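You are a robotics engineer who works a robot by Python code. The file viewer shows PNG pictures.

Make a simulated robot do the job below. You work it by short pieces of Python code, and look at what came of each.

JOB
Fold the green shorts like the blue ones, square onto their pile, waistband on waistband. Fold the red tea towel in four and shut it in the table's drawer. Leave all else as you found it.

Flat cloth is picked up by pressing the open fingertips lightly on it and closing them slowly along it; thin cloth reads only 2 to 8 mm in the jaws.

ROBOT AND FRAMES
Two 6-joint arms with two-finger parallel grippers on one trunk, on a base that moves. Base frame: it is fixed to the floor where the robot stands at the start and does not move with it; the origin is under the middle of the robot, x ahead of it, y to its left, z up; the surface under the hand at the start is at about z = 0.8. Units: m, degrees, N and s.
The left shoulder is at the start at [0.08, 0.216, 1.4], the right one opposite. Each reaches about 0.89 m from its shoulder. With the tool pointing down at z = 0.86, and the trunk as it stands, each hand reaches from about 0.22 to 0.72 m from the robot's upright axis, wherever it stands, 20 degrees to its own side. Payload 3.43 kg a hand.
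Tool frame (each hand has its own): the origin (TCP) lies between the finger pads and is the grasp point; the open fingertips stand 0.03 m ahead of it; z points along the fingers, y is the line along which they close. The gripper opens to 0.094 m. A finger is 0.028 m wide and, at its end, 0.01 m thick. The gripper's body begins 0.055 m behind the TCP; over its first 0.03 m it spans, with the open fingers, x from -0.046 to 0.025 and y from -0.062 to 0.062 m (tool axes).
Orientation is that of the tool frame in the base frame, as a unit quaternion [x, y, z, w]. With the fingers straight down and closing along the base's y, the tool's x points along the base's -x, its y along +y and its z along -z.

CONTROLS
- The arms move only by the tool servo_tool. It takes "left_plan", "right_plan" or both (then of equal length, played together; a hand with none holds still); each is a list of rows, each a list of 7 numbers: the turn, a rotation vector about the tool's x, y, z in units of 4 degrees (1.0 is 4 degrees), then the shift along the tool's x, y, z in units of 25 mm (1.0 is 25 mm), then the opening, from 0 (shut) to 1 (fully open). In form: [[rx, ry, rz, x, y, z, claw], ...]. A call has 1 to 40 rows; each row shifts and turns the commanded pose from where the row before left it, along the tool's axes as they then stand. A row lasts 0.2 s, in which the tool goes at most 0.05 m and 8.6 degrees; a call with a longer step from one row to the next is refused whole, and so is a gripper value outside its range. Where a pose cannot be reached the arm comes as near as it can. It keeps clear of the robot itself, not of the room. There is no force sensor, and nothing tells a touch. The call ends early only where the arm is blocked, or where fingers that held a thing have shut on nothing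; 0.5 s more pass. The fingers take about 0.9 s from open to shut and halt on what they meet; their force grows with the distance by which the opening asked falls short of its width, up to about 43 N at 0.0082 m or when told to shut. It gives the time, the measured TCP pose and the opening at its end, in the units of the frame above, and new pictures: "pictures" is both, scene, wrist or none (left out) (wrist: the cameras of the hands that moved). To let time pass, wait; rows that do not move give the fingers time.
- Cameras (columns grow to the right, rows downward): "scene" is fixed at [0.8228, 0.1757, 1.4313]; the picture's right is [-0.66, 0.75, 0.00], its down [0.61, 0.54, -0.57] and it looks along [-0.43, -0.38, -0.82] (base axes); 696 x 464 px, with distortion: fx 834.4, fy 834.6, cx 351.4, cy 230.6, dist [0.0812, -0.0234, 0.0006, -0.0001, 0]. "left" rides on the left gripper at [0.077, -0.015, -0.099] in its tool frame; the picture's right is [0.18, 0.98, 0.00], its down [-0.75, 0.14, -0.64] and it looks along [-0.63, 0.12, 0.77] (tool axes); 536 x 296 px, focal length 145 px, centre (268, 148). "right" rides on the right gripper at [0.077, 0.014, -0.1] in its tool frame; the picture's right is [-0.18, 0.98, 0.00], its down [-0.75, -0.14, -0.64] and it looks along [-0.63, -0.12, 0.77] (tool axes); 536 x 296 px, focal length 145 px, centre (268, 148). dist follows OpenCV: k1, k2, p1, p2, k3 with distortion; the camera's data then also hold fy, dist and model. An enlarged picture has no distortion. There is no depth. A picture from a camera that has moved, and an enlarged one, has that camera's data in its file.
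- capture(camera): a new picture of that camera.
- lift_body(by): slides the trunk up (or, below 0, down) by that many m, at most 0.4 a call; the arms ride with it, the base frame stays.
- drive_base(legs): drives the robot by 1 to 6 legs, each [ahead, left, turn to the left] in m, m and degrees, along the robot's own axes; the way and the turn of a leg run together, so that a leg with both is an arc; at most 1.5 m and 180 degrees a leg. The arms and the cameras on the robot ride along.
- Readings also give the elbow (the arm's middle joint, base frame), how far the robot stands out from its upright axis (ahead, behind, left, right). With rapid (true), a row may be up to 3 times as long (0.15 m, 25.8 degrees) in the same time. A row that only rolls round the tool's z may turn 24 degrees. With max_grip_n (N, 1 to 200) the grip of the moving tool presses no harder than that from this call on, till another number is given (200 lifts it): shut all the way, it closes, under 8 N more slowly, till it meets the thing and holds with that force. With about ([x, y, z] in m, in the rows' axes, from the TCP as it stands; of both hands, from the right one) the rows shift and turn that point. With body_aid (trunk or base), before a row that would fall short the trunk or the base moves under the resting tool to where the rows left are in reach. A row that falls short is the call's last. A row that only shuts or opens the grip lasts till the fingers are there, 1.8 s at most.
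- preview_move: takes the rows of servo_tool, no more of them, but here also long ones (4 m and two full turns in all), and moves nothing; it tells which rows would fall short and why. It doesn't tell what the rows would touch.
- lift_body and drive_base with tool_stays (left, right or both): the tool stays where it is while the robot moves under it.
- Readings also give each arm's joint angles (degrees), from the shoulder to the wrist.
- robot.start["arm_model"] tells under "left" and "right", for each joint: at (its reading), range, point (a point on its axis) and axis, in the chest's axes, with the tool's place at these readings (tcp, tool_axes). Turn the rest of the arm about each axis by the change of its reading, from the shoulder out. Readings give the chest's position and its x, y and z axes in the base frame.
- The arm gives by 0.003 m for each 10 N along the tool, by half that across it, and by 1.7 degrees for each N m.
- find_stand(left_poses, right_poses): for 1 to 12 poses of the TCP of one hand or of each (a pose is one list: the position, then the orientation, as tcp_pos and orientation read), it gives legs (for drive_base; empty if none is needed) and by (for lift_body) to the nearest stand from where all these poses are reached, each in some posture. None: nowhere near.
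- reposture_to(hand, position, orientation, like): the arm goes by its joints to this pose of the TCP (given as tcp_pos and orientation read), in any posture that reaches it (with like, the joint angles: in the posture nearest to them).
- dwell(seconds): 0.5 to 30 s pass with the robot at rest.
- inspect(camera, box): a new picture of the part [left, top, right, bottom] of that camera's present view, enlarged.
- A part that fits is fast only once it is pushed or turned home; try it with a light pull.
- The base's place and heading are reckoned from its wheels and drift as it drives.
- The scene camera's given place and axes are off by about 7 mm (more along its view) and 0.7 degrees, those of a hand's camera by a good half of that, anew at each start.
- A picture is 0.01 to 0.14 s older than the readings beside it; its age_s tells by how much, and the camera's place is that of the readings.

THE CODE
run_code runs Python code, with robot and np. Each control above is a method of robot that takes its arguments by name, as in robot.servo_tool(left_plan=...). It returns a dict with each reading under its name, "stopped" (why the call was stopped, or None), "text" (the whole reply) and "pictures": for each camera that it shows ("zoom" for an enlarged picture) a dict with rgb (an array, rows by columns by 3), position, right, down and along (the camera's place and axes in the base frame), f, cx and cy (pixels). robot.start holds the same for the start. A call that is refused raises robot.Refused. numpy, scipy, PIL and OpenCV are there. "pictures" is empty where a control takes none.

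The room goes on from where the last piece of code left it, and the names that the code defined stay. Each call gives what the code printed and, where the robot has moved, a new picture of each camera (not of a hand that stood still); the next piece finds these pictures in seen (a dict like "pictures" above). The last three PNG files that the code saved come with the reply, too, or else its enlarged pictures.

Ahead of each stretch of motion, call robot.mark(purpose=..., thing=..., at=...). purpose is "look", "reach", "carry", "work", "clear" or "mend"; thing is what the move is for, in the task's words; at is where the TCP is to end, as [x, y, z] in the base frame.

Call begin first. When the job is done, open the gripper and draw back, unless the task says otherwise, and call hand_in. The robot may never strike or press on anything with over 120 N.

Request:
begin()

```text
The code runs in /workdir/runs/start0.
t: 0.0
left_tcp_pos: [0.4872, 0.1167, 0.9504]
left_orientation: [0.001, 1.0, 0.0, 0.001]
left_gripper_width: 0.094
left_joint angles: [-13.7, 12.6, 0.0, 102.5, -0.1, -115.1, 13.6]
left_elbow: [0.192, 0.188, 1.054]
right_tcp_pos: [0.5505, -0.2355, 0.9507]
right_orientation: [0.0, 1.0, 0.0, 0.0]
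right_gripper_width: 0.094
right_joint angles: [2.4, 20.6, 0.0, 91.0, 0.0, -111.6, -2.4]
right_elbow: [0.242, -0.222, 1.074]
trunk travel left (down, up): [-0.731, 0.109]
robot x, y, heading: [-0.001, 0.0027, -0.2]
stands out: [0.6, 0.33, 0.3, 0.3]
chest position: [0.0003, -0.0001, 1.3998]
chest axes: [[1.0, 0.0, -0.0002], [0.0, 1.0, 0.0], [0.0002, 0.0, 1.0]]
at 0 s; pictures: scene, right, left
```

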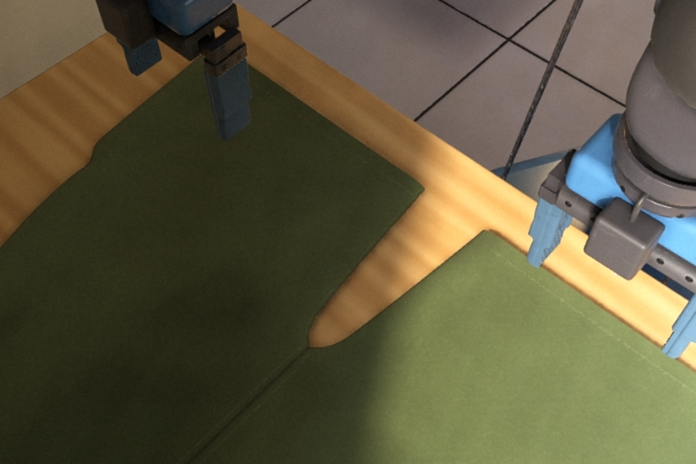

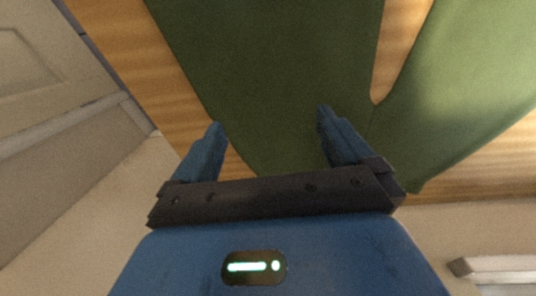

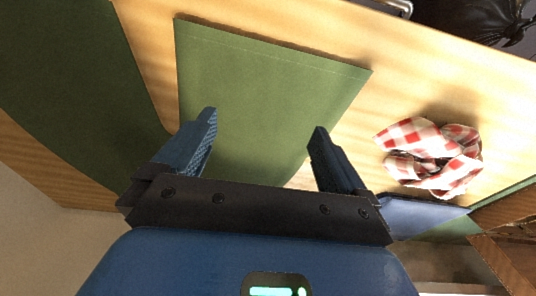

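```python
import numpy as np, cv2
from PIL import Image
s=robot.start
for k,v in s.items():
    if k=='pictures':
        for c,p in v.items():
            print(c,{kk:(vv if kk!='rgb' else vv.shape) for kk,vv in p.items()})
    else: print(k,v)
def save(p,name,sc=2):
    im=Image.fromarray(p['rgb'] if isinstance(p,dict) else p)
    im=im.resize((int(im.width*sc),int(im.height*sc)),Image.LANCZOS); im.save(name)
save(s['pictures']['left'],'l.png',3)
save(s['pictures']['right'],'r.png',3)
print([m for m in dir(robot) if not m.startswith('_')])
```

```text
stopped None
text t: 0.0
left_tcp_pos: [0.4872, 0.1167, 0.9504]
left_orientation: [0.001, 1.0, 0.0, 0.001]
left_gripper_width: 0.094
left_joint angles: [-13.7, 12.6, 0.0, 102.5, -0.1, -115.1, 13.6]
left_elbow: [0.192, 0.188, 1.054]
right_tcp_pos: [0.5505, -0.2355, 0.9507]
right_orientation: [0.0, 1.0, 0.0, 0.0]
right_gripper_width: 0.094
right_joint angles: [2.4, 20.6, 0.0, 91.0, 0.0, -111.6, -2.4]
right_elbow: [0.242, -0.222, 1.074]
trunk travel left (down, up): [-0.731, 0.109]
robot x, y, heading: [-0.001, 0.0027, -0.2]
stands out: [0.6, 0.33, 0.3, 0.3]
chest position: [0.0003, -0.0001, 1.3998]
chest axes: [[1.0, 0.0, -0.0002], [0.0, 1.0, 0.0], [0.0002, 0.0, 1.0]]
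t 0.0
left_tcp_pos [0.4872, 0.1167, 0.9504]
left_orientation [0.001, 1.0, 0.0, 0.001]
left_gripper_width 0.094
left_joint angles [-13.7, 12.6, 0.0, 102.5, -0.1, -115.1, 13.6]
left_elbow [0.192, 0.188, 1.054]
right_tcp_pos [0.5505, -0.2355, 0.9507]
right_orientation [0.0, 1.0, 0.0, 0.0]
right_gripper_width 0.094
right_joint angles [2.4, 20.6, 0.0, 91.0, 0.0, -111.6, -2.4]
right_elbow [0.242, -0.222, 1.074]
trunk travel left (down, up) [-0.731, 0.109]
robot x, y, heading [-0.001, 0.0027, -0.2]
stands out [0.6, 0.33, 0.3, 0.3]
chest position [0.0003, -0.0001, 1.3998]
chest axes [[1.0, 0.0, -0.0002], [0.0, 1.0, 0.0], [0.0002, 0.0, 1.0]]
scene {'position': array([0.8228, 0.1757, 1.4313]), 'right': array([-0.6633,  0.7483,  0.    ]), 'down': array([ 0.6139,  0.5441, -0.5719]), 'along': array([-0.428 , -0.3794, -0.8203]), 'f': 834.4, 'cx': 351.4, 'cy': 230.6, 'fy': 834.6, 'dist': array([ 0.0812, -0.0234,  0.0006, -0.0001,  0.    ]), 'model': 'radial', 'age_s': 0.069, 'rgb': (464, 696, 3)}
right {'position': array([ 0.4732, -0.2216,  1.0501]), 'right': array([0.1841, 0.9829, 0.0014]), 'down': array([ 0.754 , -0.1422,  0.6413]), 'along': array([ 0.6306, -0.1171, -0.7673]), 'f': 144.8, 'cx': 268.0, 'cy': 148.0, 'age_s': 0.03, 'rgb': (296, 536, 3)}
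left {'position': array([0.4107, 0.1021, 1.0496]), 'right': array([-0.1835,  0.983 ,  0.002 ]), 'down': array([0.7529, 0.1393, 0.6433]), 'along': array([ 0.632 ,  0.1195, -0.7657]), 'f': 144.8, 'cx': 268.0, 'cy': 148.0, 'age_s': 0.052, 'rgb': (296, 536, 3)}
arm_model {'left': {'at': [-13.69, 12.64, 0.0, 102.49, -0.07, -115.07, 13.6], 'range': [[-107.0, 107.0], [-66.0, 124.0], [0.0, 0.0], [2.0, 147.0], [-164.0, 164.0], [-115.0, 115.0], [-172.0, 172.0]], 'point': [[0.0796, 0.2157, 0.1021], [0.0797, 0.2157, 0.0002], [0.1028, 0.21, -0.1059], [0.1919, 0.1883, -0.3453], [0.2965, 0.1628, -0.3356], [0.4865, 0.1166, -0.2439], [0.4866, 0.1166, -0.3139]], 'axis': [[-0.0002, 0.0, 1.0], [-0.2367, -0.9716, 0.0], [0.0, 0.0, 0.0], [-0.2367, -0.9716, 0.0], [-0.8795, 0.2143, -0.4249], [-0.2362, -0.9717, -0.0011], [-0.0015, -0.0008, 1.0]], 'slides': [False, False, False, False, False, False, False], 'tcp': [0.4868, 0.1167, -0.4489], 'tool_axes': [[-1.0, 0.0011, -0.0015], [0.0011, 1.0, 0.0008], [0.0015, 0.0008, -1.0]]}, 'right': {'at': [2.42, 20.56, 0.0, 91.03, 0.01, -111.63, -2.39], 'range': [[-107.0, 107.0], [-66.0, 124.0], [0.0, 0.0], [2.0, 147.0], [-164.0, 164.0], [-115.0, 115.0], [-172.0, 172.0]], 'point': [[0.0796, -0.2156, 0.1021], [0.0797, -0.2156, 0.0002], [0.1178, -0.2172, -0.1016], [0.2415, -0.2224, -0.3261], [0.3496, -0.227, -0.3231], [0.5501, -0.2355, -0.2435], [0.5501, -0.2355, -0.3135]], 'axis': [[0.0002, 0.0, -1.0], [-0.0422, -0.9991, 0.0], [0.0, 0.0, 0.0], [-0.0422, -0.9991, 0.0], [0.9289, -0.0392, 0.3683], [-0.0422, -0.9991, -0.0001], [-0.0003, 0.0001, -1.0]], 'slides': [False, False, False, False, False, False, False], 'tcp': [0.5501, -0.2355, -0.4485], 'tool_axes': [[-1.0, 0.0004, 0.0003], [0.0004, 1.0, 0.0001], [-0.0003, 0.0001, -1.0]]}}
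['Refused', 'start']
at 0 s; pictures: l.png, r.png
```

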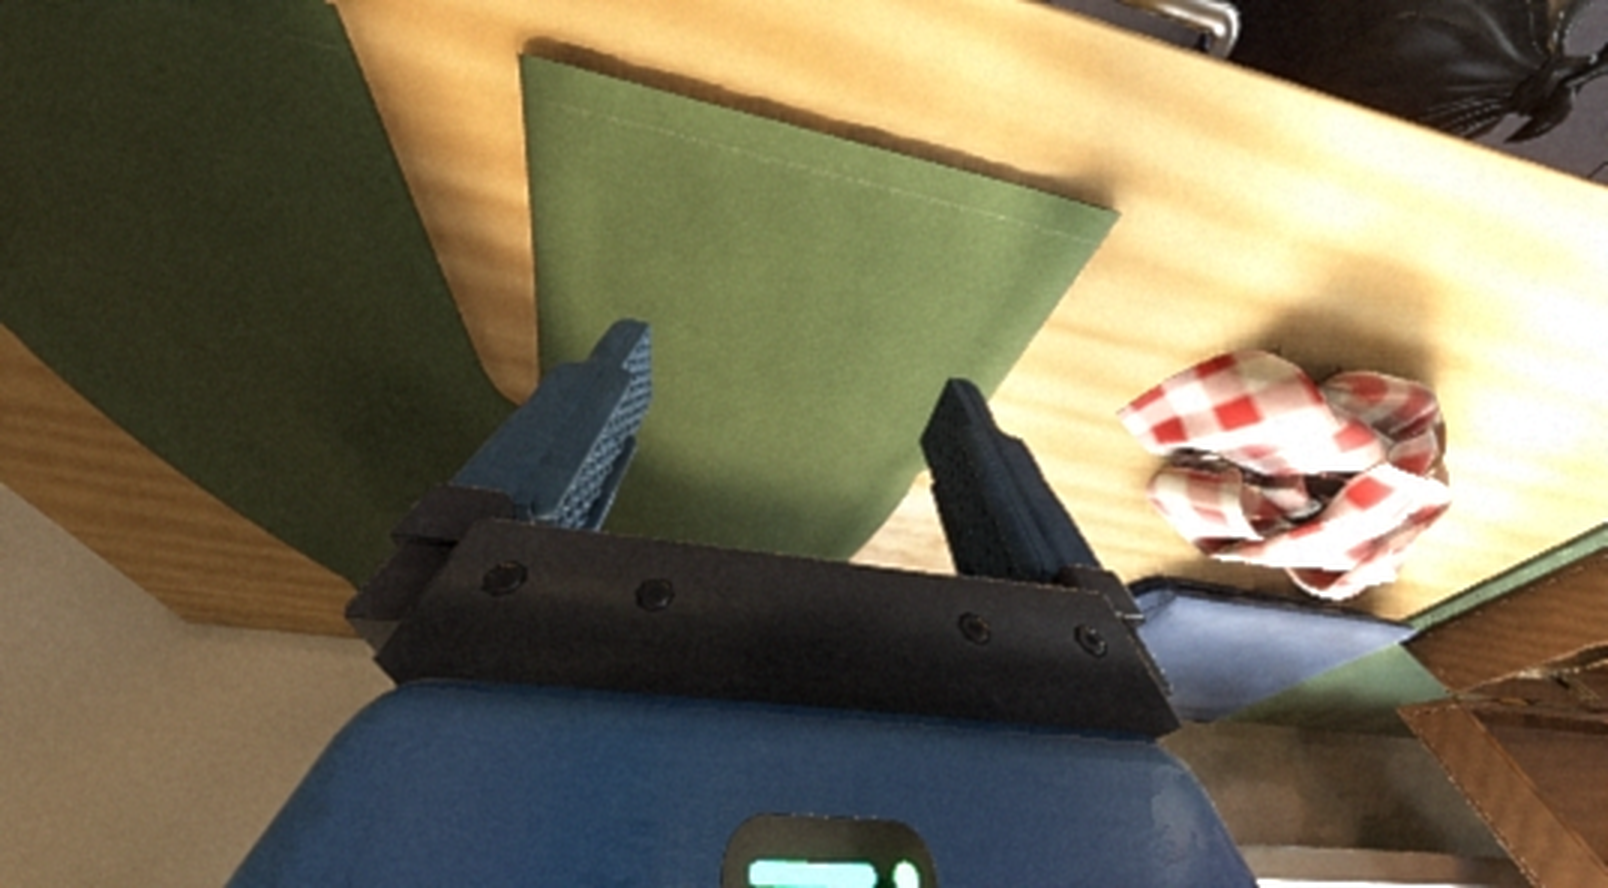

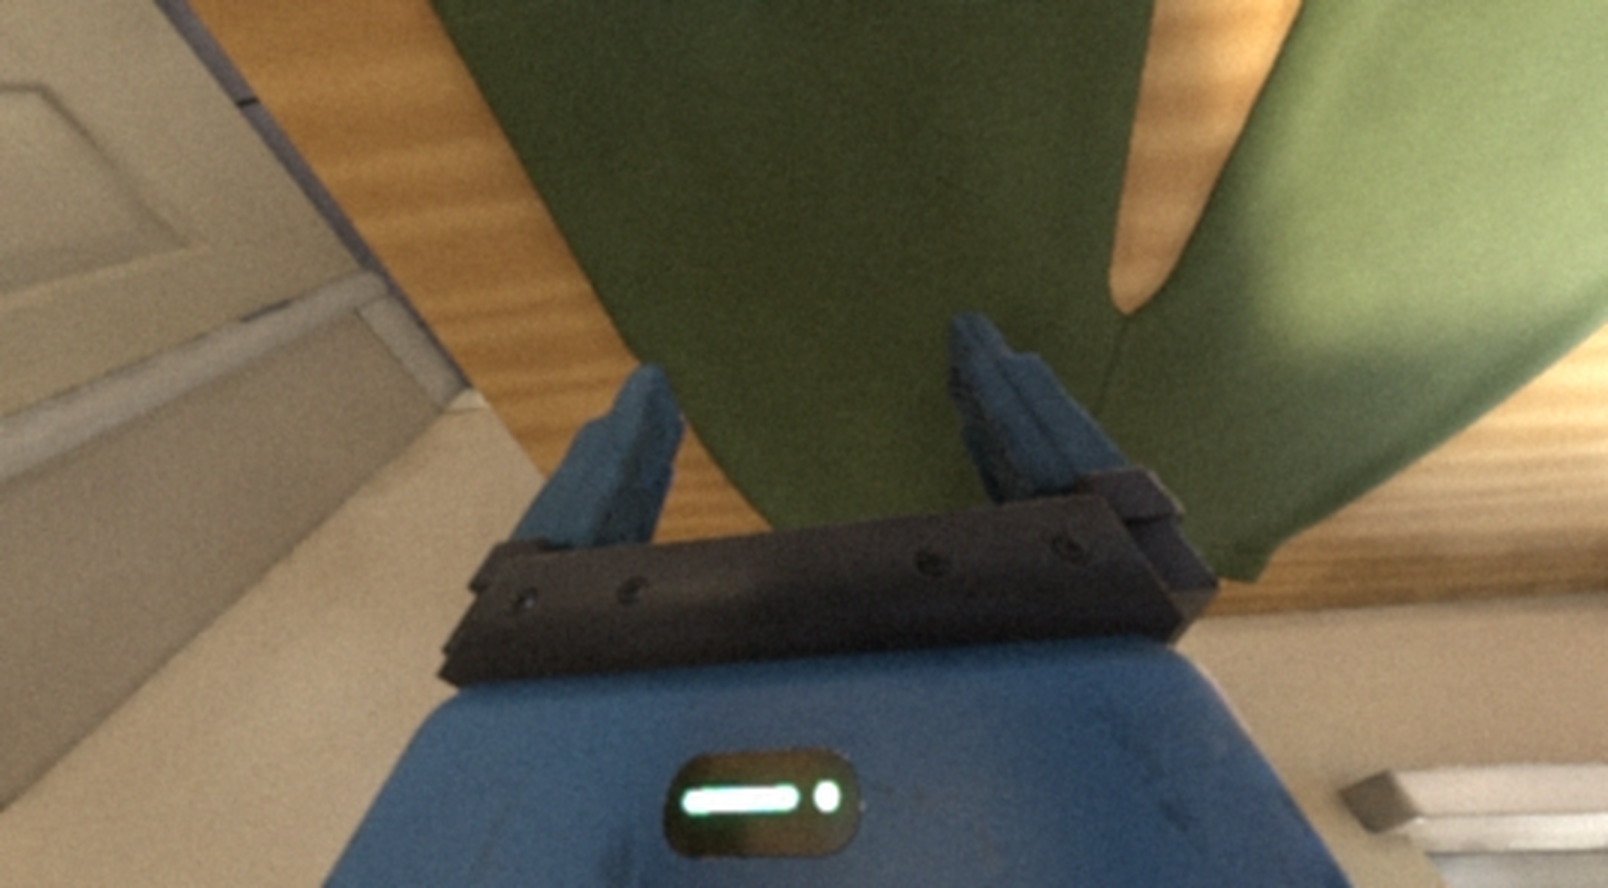

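```python
from scipy.spatial.transform import Rotation as R
from PIL import ImageDraw
def proj(p,P):
    P=np.asarray(P,float); d=P-np.array(p['position'])
    x=d@np.array(p['right']); y=d@np.array(p['down']); z=d@np.array(p['along'])
    zz=np.where(z>1e-3,z,np.nan)
    a=x/zz;b=y/zz
    if 'dist' in p and p['dist'] is not None:
        k1,k2,p1,p2,k3=p['dist']; r2=a*a+b*b
        f=1+k1*r2+k2*r2*r2+k3*r2**3
        a2=a*f+2*p1*a*b+p2*(r2+2*a*a); b2=b*f+p1*(r2+2*b*b)+2*p2*a*b
        a=np.where(r2<1.0,a2,np.nan);b=np.where(r2<1.0,b2,np.nan)
    return np.stack([p['f']*a+p['cx'],p.get('fy',p['f'])*b+p['cy']],-1)
def ray(p,u,v):
    a=(u-p['cx'])/p['f']; b=(v-p['cy'])/p.get('fy',p['f'])
    if 'dist' in p and p['dist'] is not None:
        q=cv2.undistortPoints(np.array([[[a,b]]],float),np.eye(3),np.array(p['dist'],float))[0,0]; a,b=q
    d=a*np.array(p['right'])+b*np.array(p['down'])+np.array(p['along'])
    return d/np.linalg.norm(d)
def hit(p,u,v,z=0.8):
    d=ray(p,u,v); o=np.array(p['position']); return o+d*(z-o[2])/d[2]
def tri(*obs):
    A=np.zeros((3,3));b=np.zeros(3)
    for p,u,v in obs:
        d=ray(p,u,v);M=np.eye(3)-np.outer(d,d);A+=M;b+=M@np.array(p['position'])
    X=np.linalg.solve(A,b)
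    return X,[np.linalg.norm(np.cross(X-np.array(p['position']),ray(p,u,v))) for p,u,v in obs]
def ortho(p,name=None,xr=(0.2,1.15),yr=(-0.6,1.0),z=0.8,res=0.001,grid=0.1):
    # up = +x, left = +y
    xs=np.arange(xr[1],xr[0],-res); ys=np.arange(yr[1],yr[0],-res)
    X,Y=np.meshgrid(xs,ys,indexing='ij')
    uv=proj(p,np.stack([X,Y,np.full_like(X,z)],-1))
    uv=np.nan_to_num(uv,nan=-1e4).astype(np.float32)
    im=cv2.remap(p['rgb'],uv[...,0],uv[...,1],cv2.INTER_CUBIC)
    I=Image.fromarray(im)
    if grid:
        D=ImageDraw.Draw(I,'RGBA')
        for x in np.arange(np.ceil(xr[0]/grid)*grid,xr[1],grid):
            r=(xr[1]-x)/res; D.line([(0,r),(I.width,r)],fill=(0,255,255,90)); D.text((2,r+1),'%.2f'%x,fill=(255,255,0))
        for y in np.arange(np.ceil(yr[0]/grid)*grid,yr[1],grid):
            c=(yr[1]-y)/res; D.line([(c,0),(c,I.height)],fill=(0,255,255,90)); D.text((c+2,2),'%.2f'%y,fill=(255,255,0))
    if name: I.save(name)
    return im
P0=s['pictures']
for c in P0: ortho(P0[c],f'o_{c}.png')
```

```text
at 0 s; pictures: o_scene.png, o_right.png, o_left.png
```

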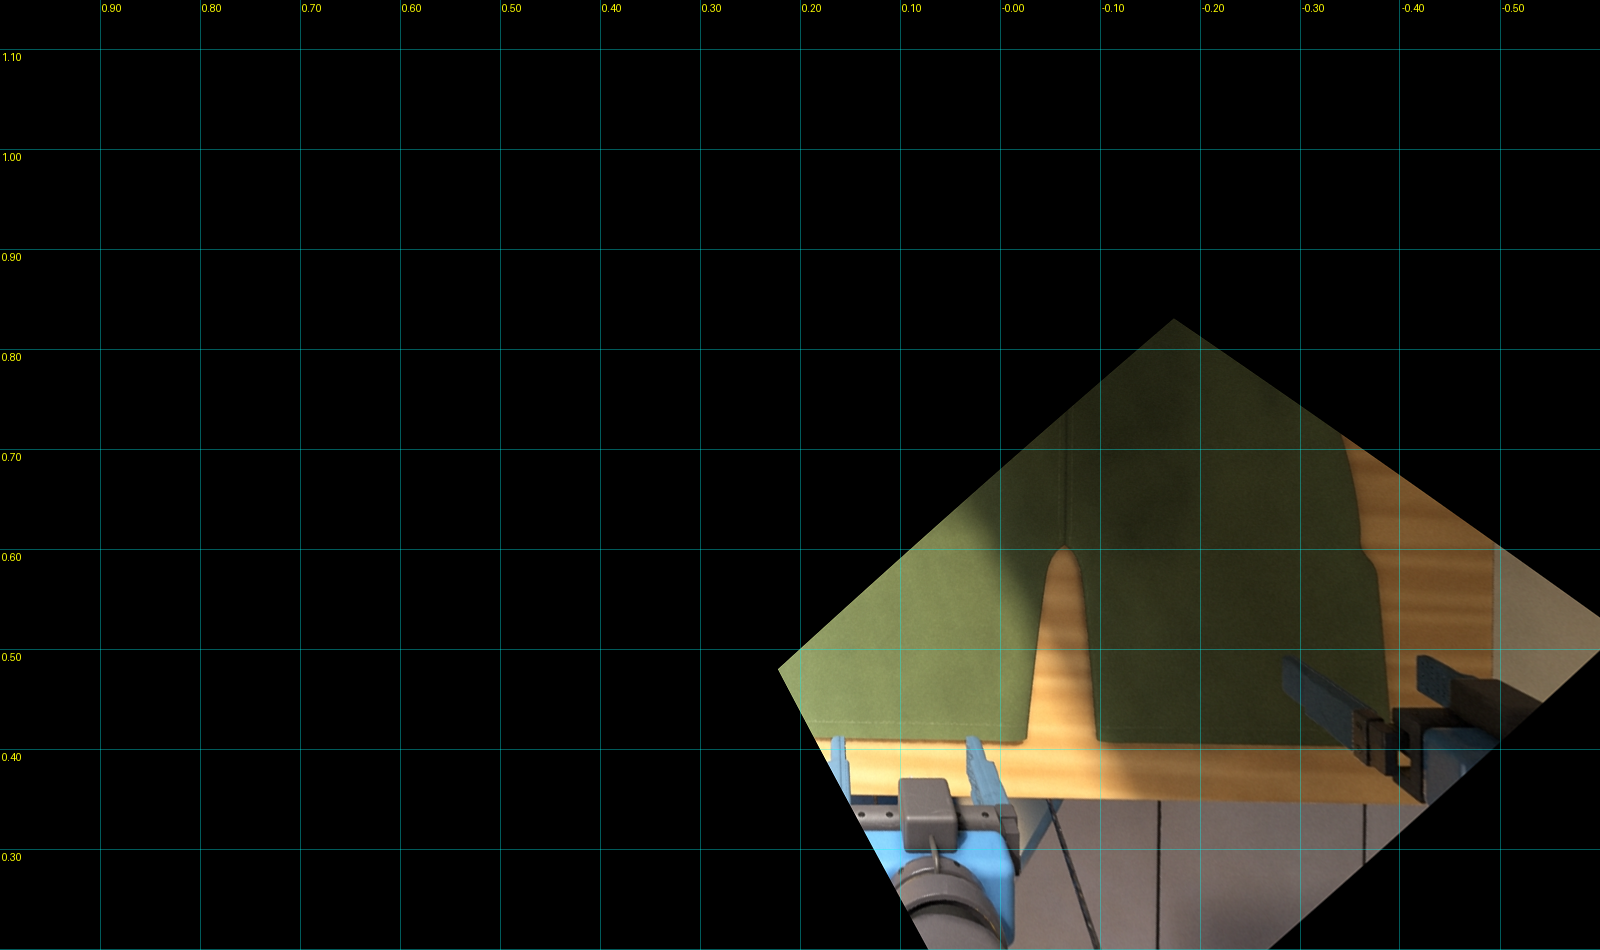

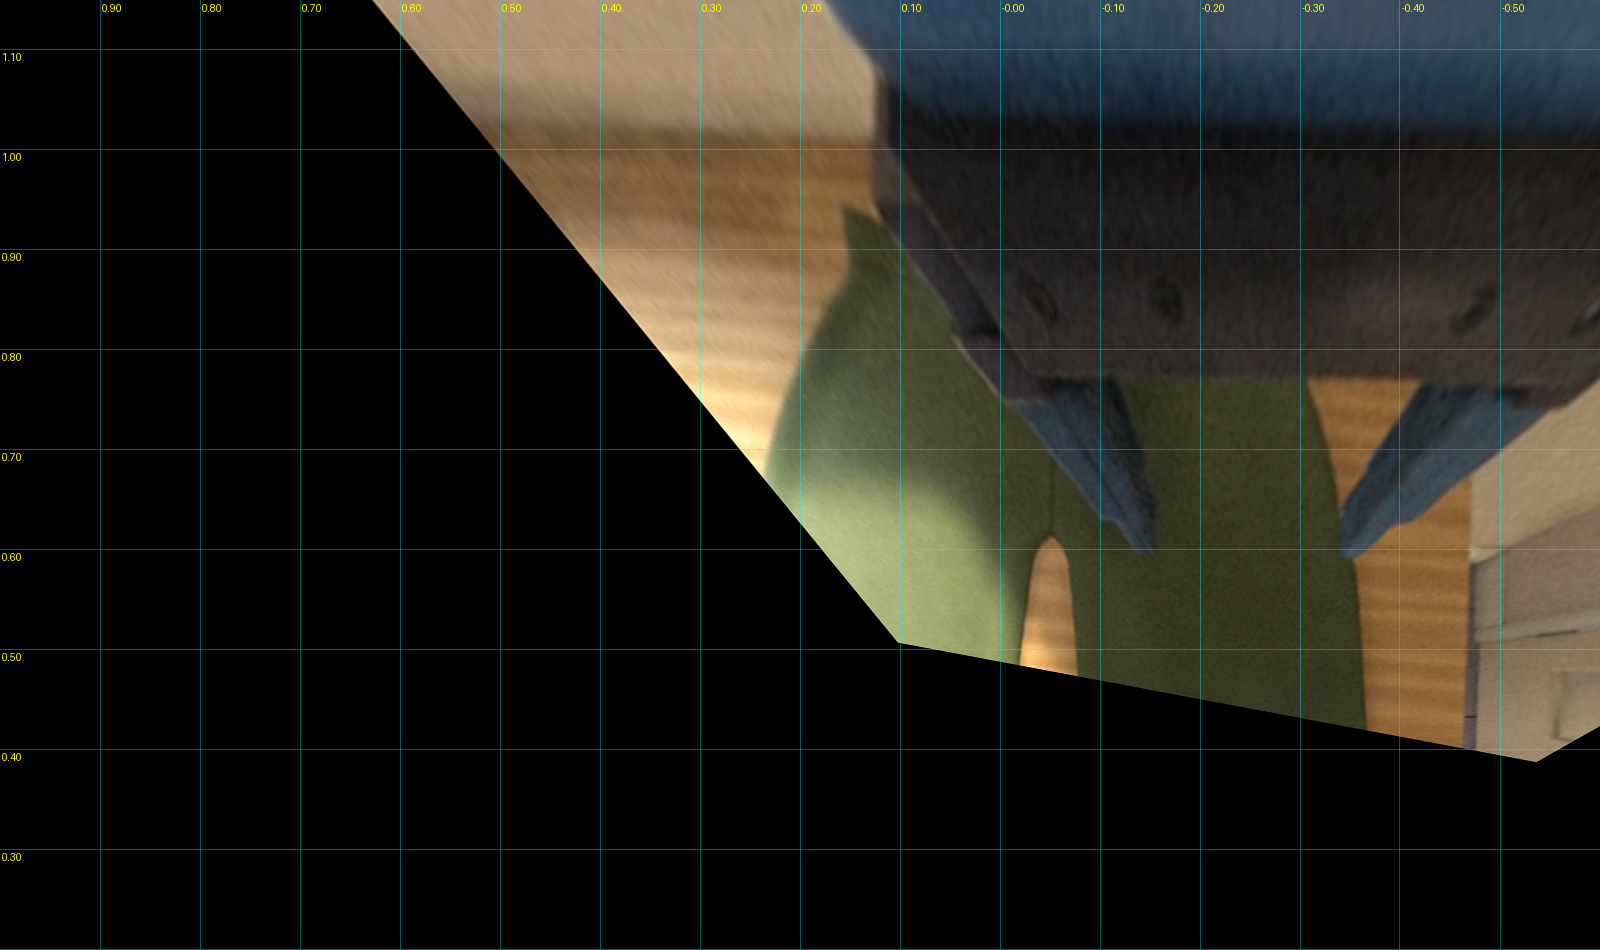

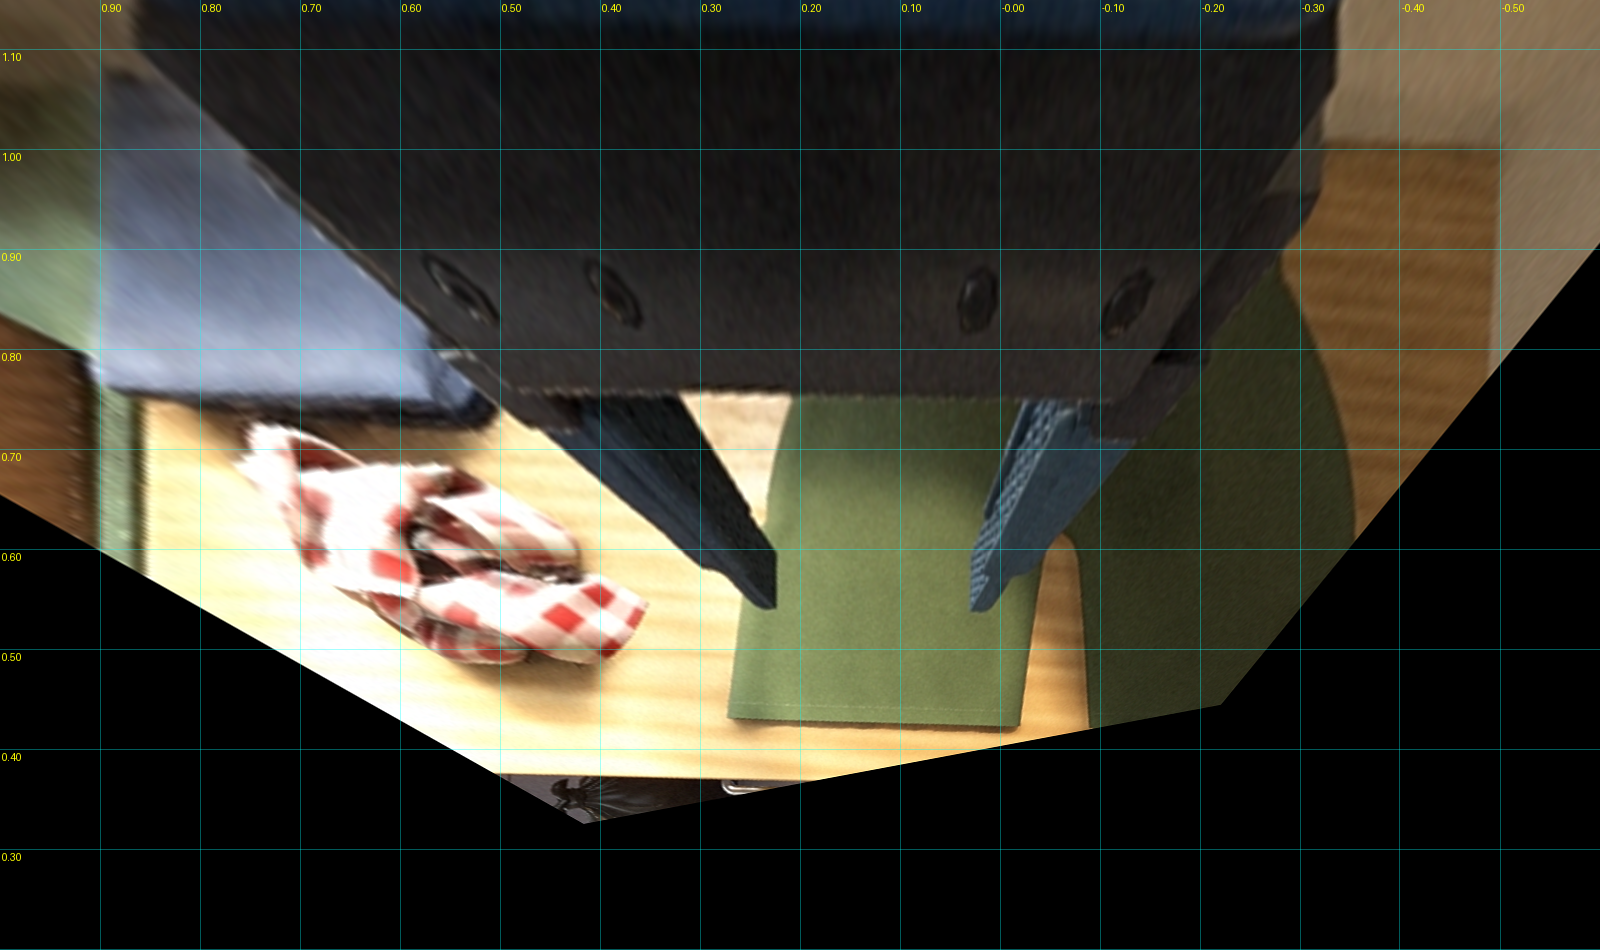

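```python
z1=robot.inspect(camera='left',box=[360,150,536,296])
z2=robot.inspect(camera='left',box=[320,0,536,120])
z3=robot.inspect(camera='left',box=[360,100,500,215])
print(z1['text'])
for z in (z1,z2,z3): print({k:(v if k!='rgb' else v.shape) for k,v in z['pictures']['zoom'].items()})
```

```text
2.03 times; it has an f, cx and cy of its own
{'position': array([0.4107, 0.1021, 1.0496]), 'right': array([-0.1835,  0.983 ,  0.002 ]), 'down': array([0.7529, 0.1393, 0.6433]), 'along': array([ 0.632 ,  0.1195, -0.7657]), 'f': 293.5, 'cx': -7.3, 'cy': -4.1, 'age_s': 0.052, 'rgb': (296, 536, 3)}
{'position': array([0.4107, 0.1021, 1.0496]), 'right': array([-0.1835,  0.983 ,  0.002 ]), 'down': array([0.7529, 0.1393, 0.6433]), 'along': array([ 0.632 ,  0.1195, -0.7657]), 'f': 357.1, 'cx': -125.1, 'cy': 365.1, 'age_s': 0.052, 'rgb': (296, 536, 3)}
{'position': array([0.4107, 0.1021, 1.0496]), 'right': array([-0.1835,  0.983 ,  0.002 ]), 'down': array([0.7529, 0.1393, 0.6433]), 'along': array([ 0.632 ,  0.1195, -0.7657]), 'f': 372.6, 'cx': -149.0, 'cy': 123.5, 'age_s': 0.052, 'rgb': (296, 536, 3)}
at 0 s; pictures: 002_zoom.png, 003_zoom.png, 004_zoom.png
```

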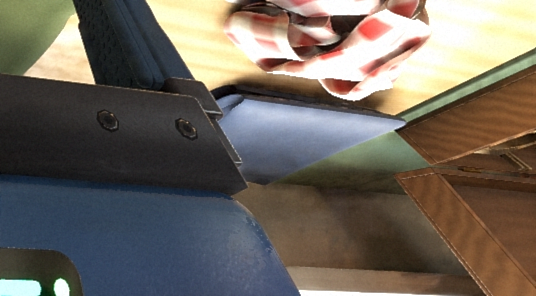

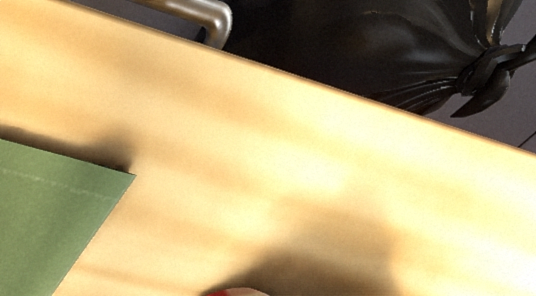

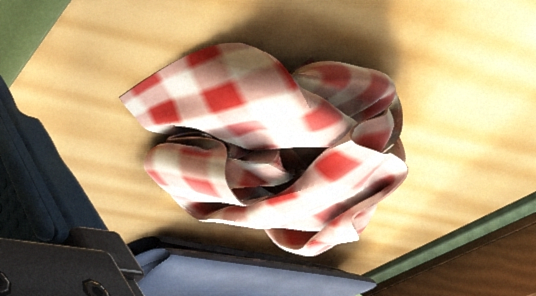

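```python
from scipy.spatial.transform import Slerp
from scipy.optimize import least_squares
from scipy.interpolate import PchipInterpolator, CubicSpline
AM=s['arm_model']
def fk(side,q):
    m=AM[side]; Rm=np.eye(3); t=np.zeros(3); pts=[]
    for i in range(7):
        a=np.array(m['axis'][i],float); p=np.array(m['point'][i])
        pts.append(Rm@p+t)
        if np.linalg.norm(a)<0.5: continue
        Ri=R.from_rotvec(a/np.linalg.norm(a)*np.radians(q[i]-m['at'][i])).as_matrix()
        t=t+Rm@(p-Ri@p); Rm=Rm@Ri
    return Rm@np.array(m['tcp'])+t, Rm@np.array(m['tool_axes']).T, pts
IDX=[0,1,3,4,5,6]
def chest(st=None):
    st=st or ST
    return np.array(st['chest position']),np.array(st['chest axes']).T
def ik(side,pos,rot,q0=None,ch=None):
    cp,cR=ch if ch is not None else chest()
    p=cR.T@(np.array(pos)-cp); Rt=cR.T@rot.as_matrix()
    q0=np.array(q0 if q0 is not None else ST[side+'_joint angles'],float)
    rg=np.array(AM[side]['range'])[IDX]
    def f(x):
        q=np.zeros(7);q[IDX]=x; a,b,_=fk(side,q)
        return np.r_[(a-p),0.2*R.from_matrix(b@Rt.T).as_rotvec()]
    r=least_squares(f,np.clip(q0[IDX],rg[:,0]+.01,rg[:,1]-.01),bounds=(rg[:,0],rg[:,1]),x_scale=50)
    q=np.zeros(7);q[IDX]=r.x
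    return q,np.linalg.norm(r.fun)
ST=dict(s)
DOWN=R.from_quat([0,1,0,0])
def ori(yaw=0,pitch=0,roll=0):
    # yaw about base z; pitch>0: fingers swing towards the hand's own 'ahead'; roll>0: fingers swing to its left
    return R.from_euler('z',yaw,degrees=True)*R.from_euler('y',-pitch,degrees=True)*R.from_euler('x',roll,degrees=True)*DOWN
def cur(side): return np.array(ST[side+'_tcp_pos']),R.from_quat(ST[side+'_orientation'])
CMD={h:[*cur(h),1.0] for h in ('left','right')}
def to_rows(side,poses,start=None):
    p,r=(start or CMD[side])[:2]; rows=[]
    for (pp,rr,g) in poses:
        rv=(r.inv()*rr).as_rotvec(degrees=True)/4; sh=r.inv().apply(np.array(pp)-p)/0.025
        rows.append([*map(float,rv),*map(float,sh),float(np.clip(g,0,1))]); p,r=np.array(pp),rr
    return rows
for pos,o in [((0.6,0.5,1.05),ori(10)),((0.62,0.55,1.08),ori(10)),((0.62,0.55,1.1),ori(15,10)),((0.55,0.5,1.05),ori(20)),((0.6,0.5,1.1),ori(20,8))]:
    q,e=ik('left',pos,o); print(pos,q.round(0),round(e,4))
print(ori(0,20).apply([0,0,1]),ori(0,0,20).apply([0,0,1]))
rows=to_rows('left',[((0.6,0.5,1.05),ori(10),1)])
print(robot.preview_move(left_plan=rows)['text'])
```

```text
(0.6, 0.5, 1.05) [  29.   45.    0.   66.   -0. -112.  -19.] 0.0
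(0.62, 0.55, 1.08) [  32.   56.    0.   51.   -0. -107.  -22.] 0.0
(0.62, 0.55, 1.1) [  33.   50.    0.   67.    3. -107.  -17.] 0.0
(0.55, 0.5, 1.05) [  31.   37.    0.   80.   -0. -115.  -11.] 0.0134
(0.6, 0.5, 1.1) [  29.   44.    0.   79.    1. -115.   -8.] 0.0
[ 0.34202014  0.         -0.93969262] [ 0.          0.34202014 -0.93969262]
left hand would fall short: row 1 (row 1: joint 5 at its end (1 is at the shoulder); short by 0.389 m and 10.0 degrees; another posture of the arm reaches the last pose; with body_aid the robot looks for a place from which the rows are in reach)
at 0 s; pictures: scene
```

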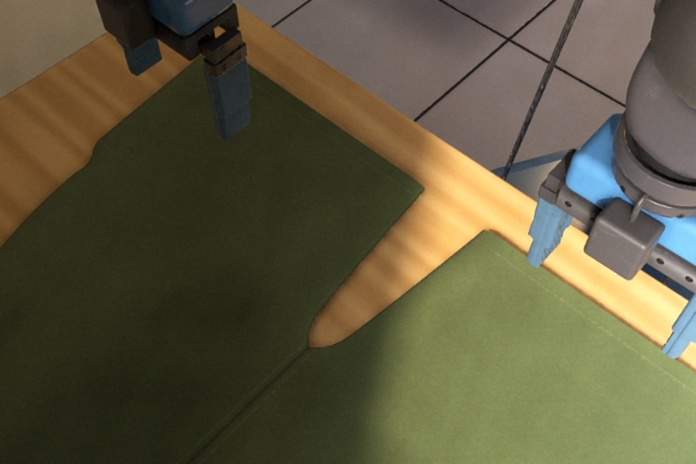

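```python
def curve(start,wps):
    # start, wps: (pos, rot, grip). returns f(u), knots
    P=np.array([start[0]]+[w[0] for w in wps],float); Rs=[start[1]]+[w[1] for w in wps]; G=np.array([start[2]]+[w[2] for w in wps],float)
    d=[max(np.linalg.norm(P[i+1]-P[i]),(Rs[i].inv()*Rs[i+1]).magnitude()*0.33,abs(G[i+1]-G[i])*0.05,1e-4) for i in range(len(wps))]
    u=np.r_[0,np.cumsum(d)]
    fp=PchipInterpolator(u,P); fr=Slerp(u,R.concatenate(Rs))
    return (lambda t:(fp(t),fr(min(max(t,0),u[-1])),float(np.interp(t,u,G)))),u
def ease(n,a=0.25):
    t=(np.arange(n)+0.5)/n; v=np.minimum(1,np.minimum(t,1-t)/a*0.75+0.25) if a>0 else np.ones(n)
    return np.cumsum(v)/v.sum()
def sample(starts,wpss,v=0.04,w=7.5,a=0.25,n0=1):
    cs={h:curve(starts[h],wpss[h]) for h in wpss}
    same=len(set(len(x) for x in wpss.values()))==1
    if same:
        U=np.r_[0,np.cumsum(np.max([np.diff(cs[h][1]) for h in cs],0))]
    for n in range(n0,200):
        e=ease(n,a); out={}; ok=True
        for h,(f,u) in cs.items():
            ts=np.interp(e*U[-1],U,u) if same else e*u[-1]
            ps=[f(t) for t in ts]; pr=starts[h]
            for p in ps:
                if np.linalg.norm(p[0]-pr[0])>v or np.degrees((pr[1].inv()*p[1]).magnitude())>w: ok=False;break
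                pr=p
            if not ok:break
            out[h]=ps
        if ok: return out
def check(paths,ch=None,verbose=True):
    worst=0
    for h,ps in paths.items():
        q=ST[h+'_joint angles']; qs=[];es=[];el=[]
        cp,cR=ch if ch is not None else chest()
        for p in ps:
            q,e=ik(h,p[0],p[1],q,ch); qs.append(q); es.append(e); el.append(cp+cR@fk(h,q)[2][3])
        qs=np.array(qs);el=np.array(el); worst=max(worst,max(es))
        if verbose: print(h,len(ps),'rows err %.4f at %d'%(max(es),np.argmax(es)),'qmin',qs.min(0)[IDX].round(0),'qmax',qs.max(0)[IDX].round(0),'elbow zmin %.3f'%el[:,2].min(),'dq',np.abs(np.diff(qs,axis=0)).max().round(0) if len(qs)>1 else 0)
    return worst
def upd(r):
    global ST
    ST={**ST,**{k:v for k,v in r.items() if k not in('pictures',)}}
def brief():
    for h in('left','right'): print(h,ST[h+'_tcp_pos'],ST[h+'_orientation'],'w',ST[h+'_gripper_width'],'cmd',np.round(CMD[h][0],4),'q',ST[h+'_joint angles'])
    print('base',ST['robot x, y, heading'],'chest',ST['chest position'],'out',ST['stands out'],'t',ST['t'])
def play(paths,pictures='none',**kw):
    n=len(next(iter(paths.values()))); r=None
    for i in range(0,n,40):
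        args={h+'_plan':to_rows(h,ps[i:i+40]) for h,ps in paths.items()}
        r=robot.servo_tool(**args,pictures=pictures if i+40>=n else 'none',**kw); upd(r)
        for h,ps in paths.items(): CMD[h]=list(ps[i:i+40][-1])
        if r['stopped']:
            print('STOPPED',r['stopped']); 
            for h in paths: CMD[h][:2]=cur(h)
            break
    return r
def sync(*hs):
    for h in hs or ('left','right'): CMD[h][:2]=cur(h)
def plan(v=0.04,w=7.5,a=0.25,n0=1,start=None,**wps):
    return sample(start or CMD,wps,v,w,a,n0)
def hires(cam,sc=3):
    base=robot.capture(camera=cam)['pictures'][cam]
    H,W=base['rgb'].shape[:2]; out=np.zeros((H*sc,W*sc,3),np.float32); wt=np.zeros((H*sc,W*sc),np.float32)
    f=base['f']*sc; cx=(base['cx']+.5)*sc-.5; cy=(base['cy']+.5)*sc-.5
    for i in range(sc):
        for j in range(sc):
            z=robot.inspect(camera=cam,box=[int(j*W/sc),int(i*H/sc),int(np.ceil((j+1)*W/sc)),int(np.ceil((i+1)*H/sc))])['pictures']['zoom']
            k=f/z['f']; M=np.array([[k,0,cx-k*z['cx']],[0,k,cy-k*z['cy']]])
            out+=cv2.warpAffine(z['rgb'].astype(np.float32),M,(W*sc,H*sc)); wt+=cv2.warpAffine(np.ones(z['rgb'].shape[:2],np.float32),M,(W*sc,H*sc))
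    lo=cv2.resize(base['rgb'],(W*sc,H*sc),interpolation=cv2.INTER_CUBIC)
    im=np.where(wt[...,None]>0.05,out/np.maximum(wt,1e-3)[...,None],lo).clip(0,255).astype(np.uint8)
    return dict(position=base['position'],right=base['right'],down=base['down'],along=base['along'],f=f,cx=cx,cy=cy,rgb=im)
HL0=hires('left'); HR0=hires('right')
pa=plan(left=[((0.58,0.33,1.02),ori(10,8),1),((0.66,0.55,1.10),ori(20,8),1)])
if check(pa)<0.002:
    robot.mark(purpose='look',thing='blue shorts pile',at=[0.66,0.55,1.10])
    r=play(pa); brief()
    HL1=hires('left'); save(HL1,'l.png',1); ortho(HL1,'o.png',yr=(-0.4,1.1))
```

```text
left 16 rows err 0.0011 at 2 qmin [ -12.   13.   50.   -1. -115.  -10.] qmax [  30.   58.  103.    1. -100.   12.] elbow zmin 1.055 dq 7.0
left [0.6597, 0.5506, 1.1] [-0.173, 0.982, 0.01, 0.068] w 0.094 cmd [0.66 0.55 1.1 ] q [30.5, 58.3, 0.0, 49.6, 1.6, -100.2, -10.1]
right [0.5508, -0.2354, 0.9503] [0.0, 1.0, 0.0, -0.001] w 0.094 cmd [ 0.5505 -0.2355  0.9507] q [2.4, 20.6, 0.0, 90.9, 0.0, -111.6, -2.4]
base [-0.001, 0.0027, -0.2] chest [0.0005, 0.0001, 1.3997] out [0.7, 0.33, 0.61, 0.3] t 3.7
at 4 s; pictures: scene, left, l.png, o.png
```

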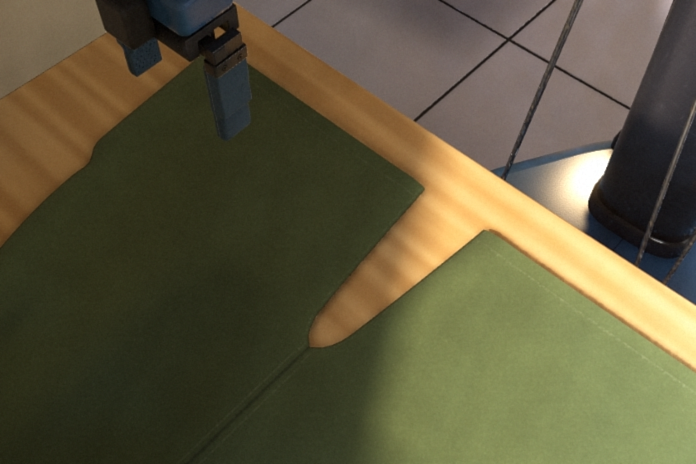

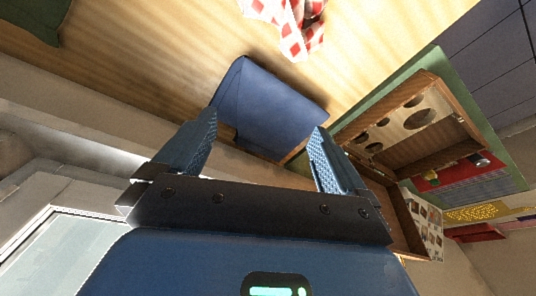

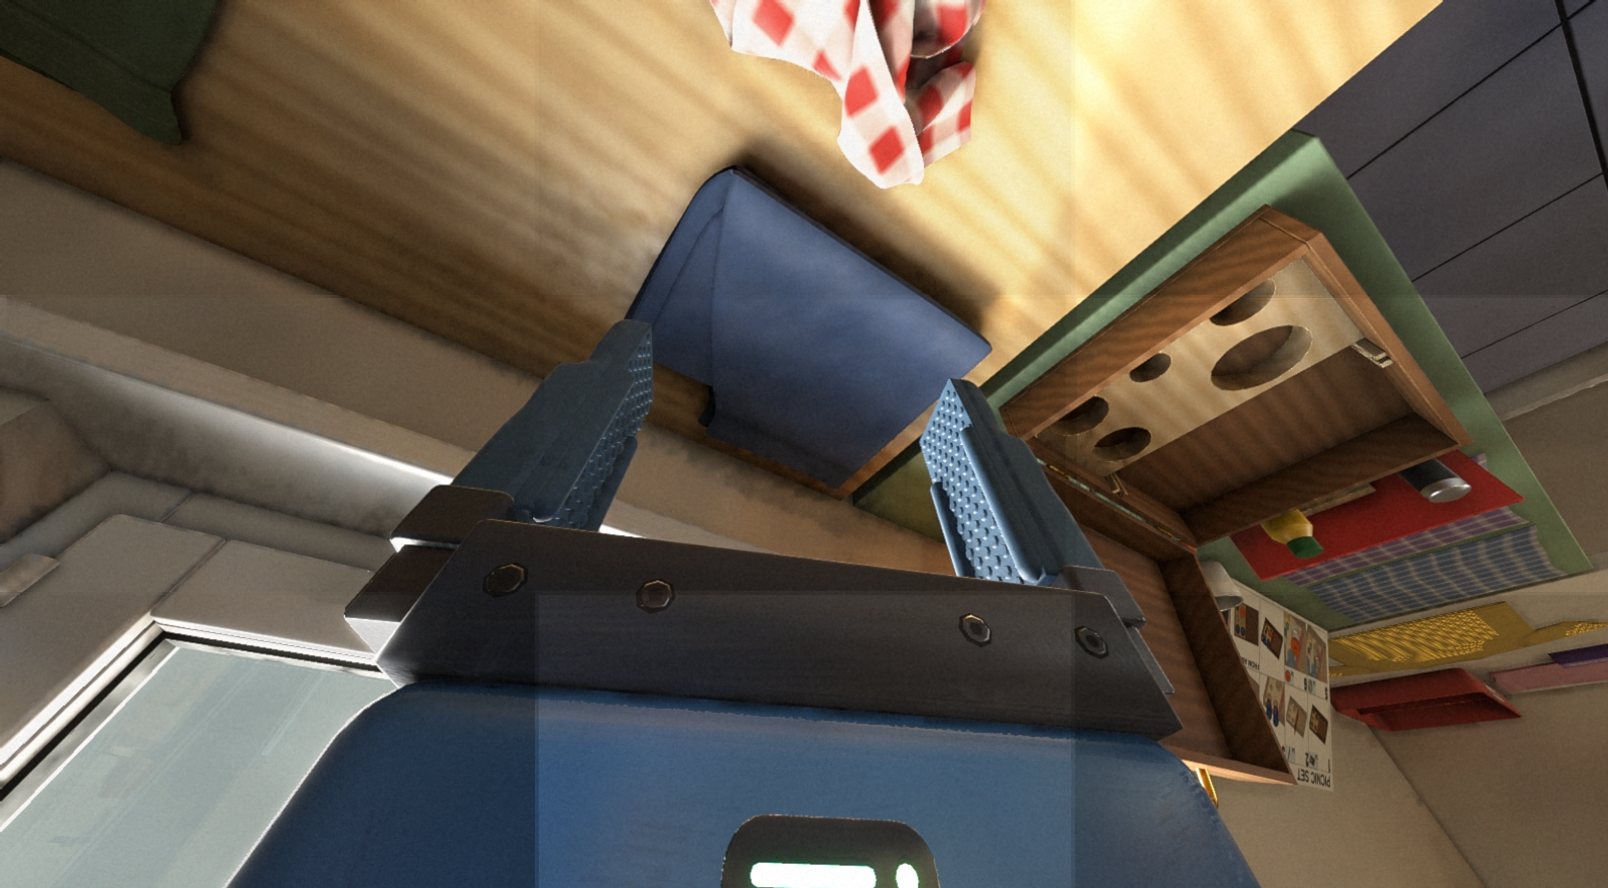

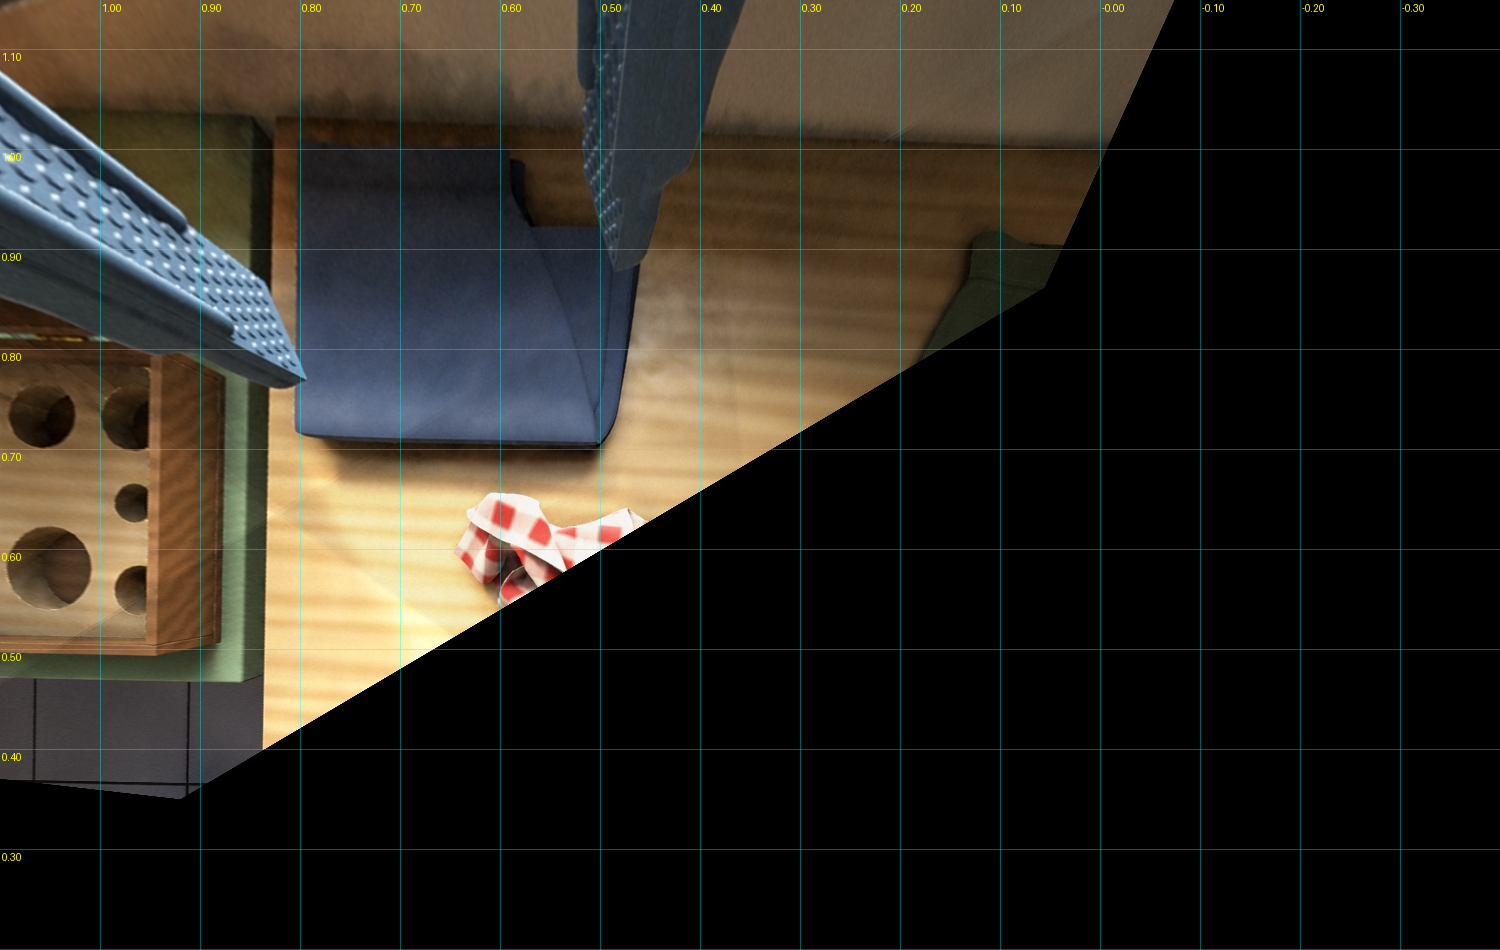

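```python
HL1b=hires('left',5)
def bright(im,g=0.55,k=1.0):
    return (255*np.clip(k*(im/255.)**g,0,1)).astype(np.uint8)
im=HL1b['rgb'][230:880,980:1720]
save(bright(im,0.6,1.15),'a.png',2)
o=ortho(HL1b,None,xr=(0.6,1.1),yr=(0.35,0.9),z=0.82,res=0.0005,grid=None)
q=dict(HL1b); q['rgb']=bright(HL1b['rgb'],0.6,1.2); ortho(q,'b.png',xr=(0.6,1.1),yr=(0.35,0.9),z=0.82,res=0.0005,grid=0.05)
save(bright(HL0['rgb'][520:780,1080:1500],0.7),'c.png',3)
```

```text
at 4 s; pictures: a.png, b.png, c.png
```

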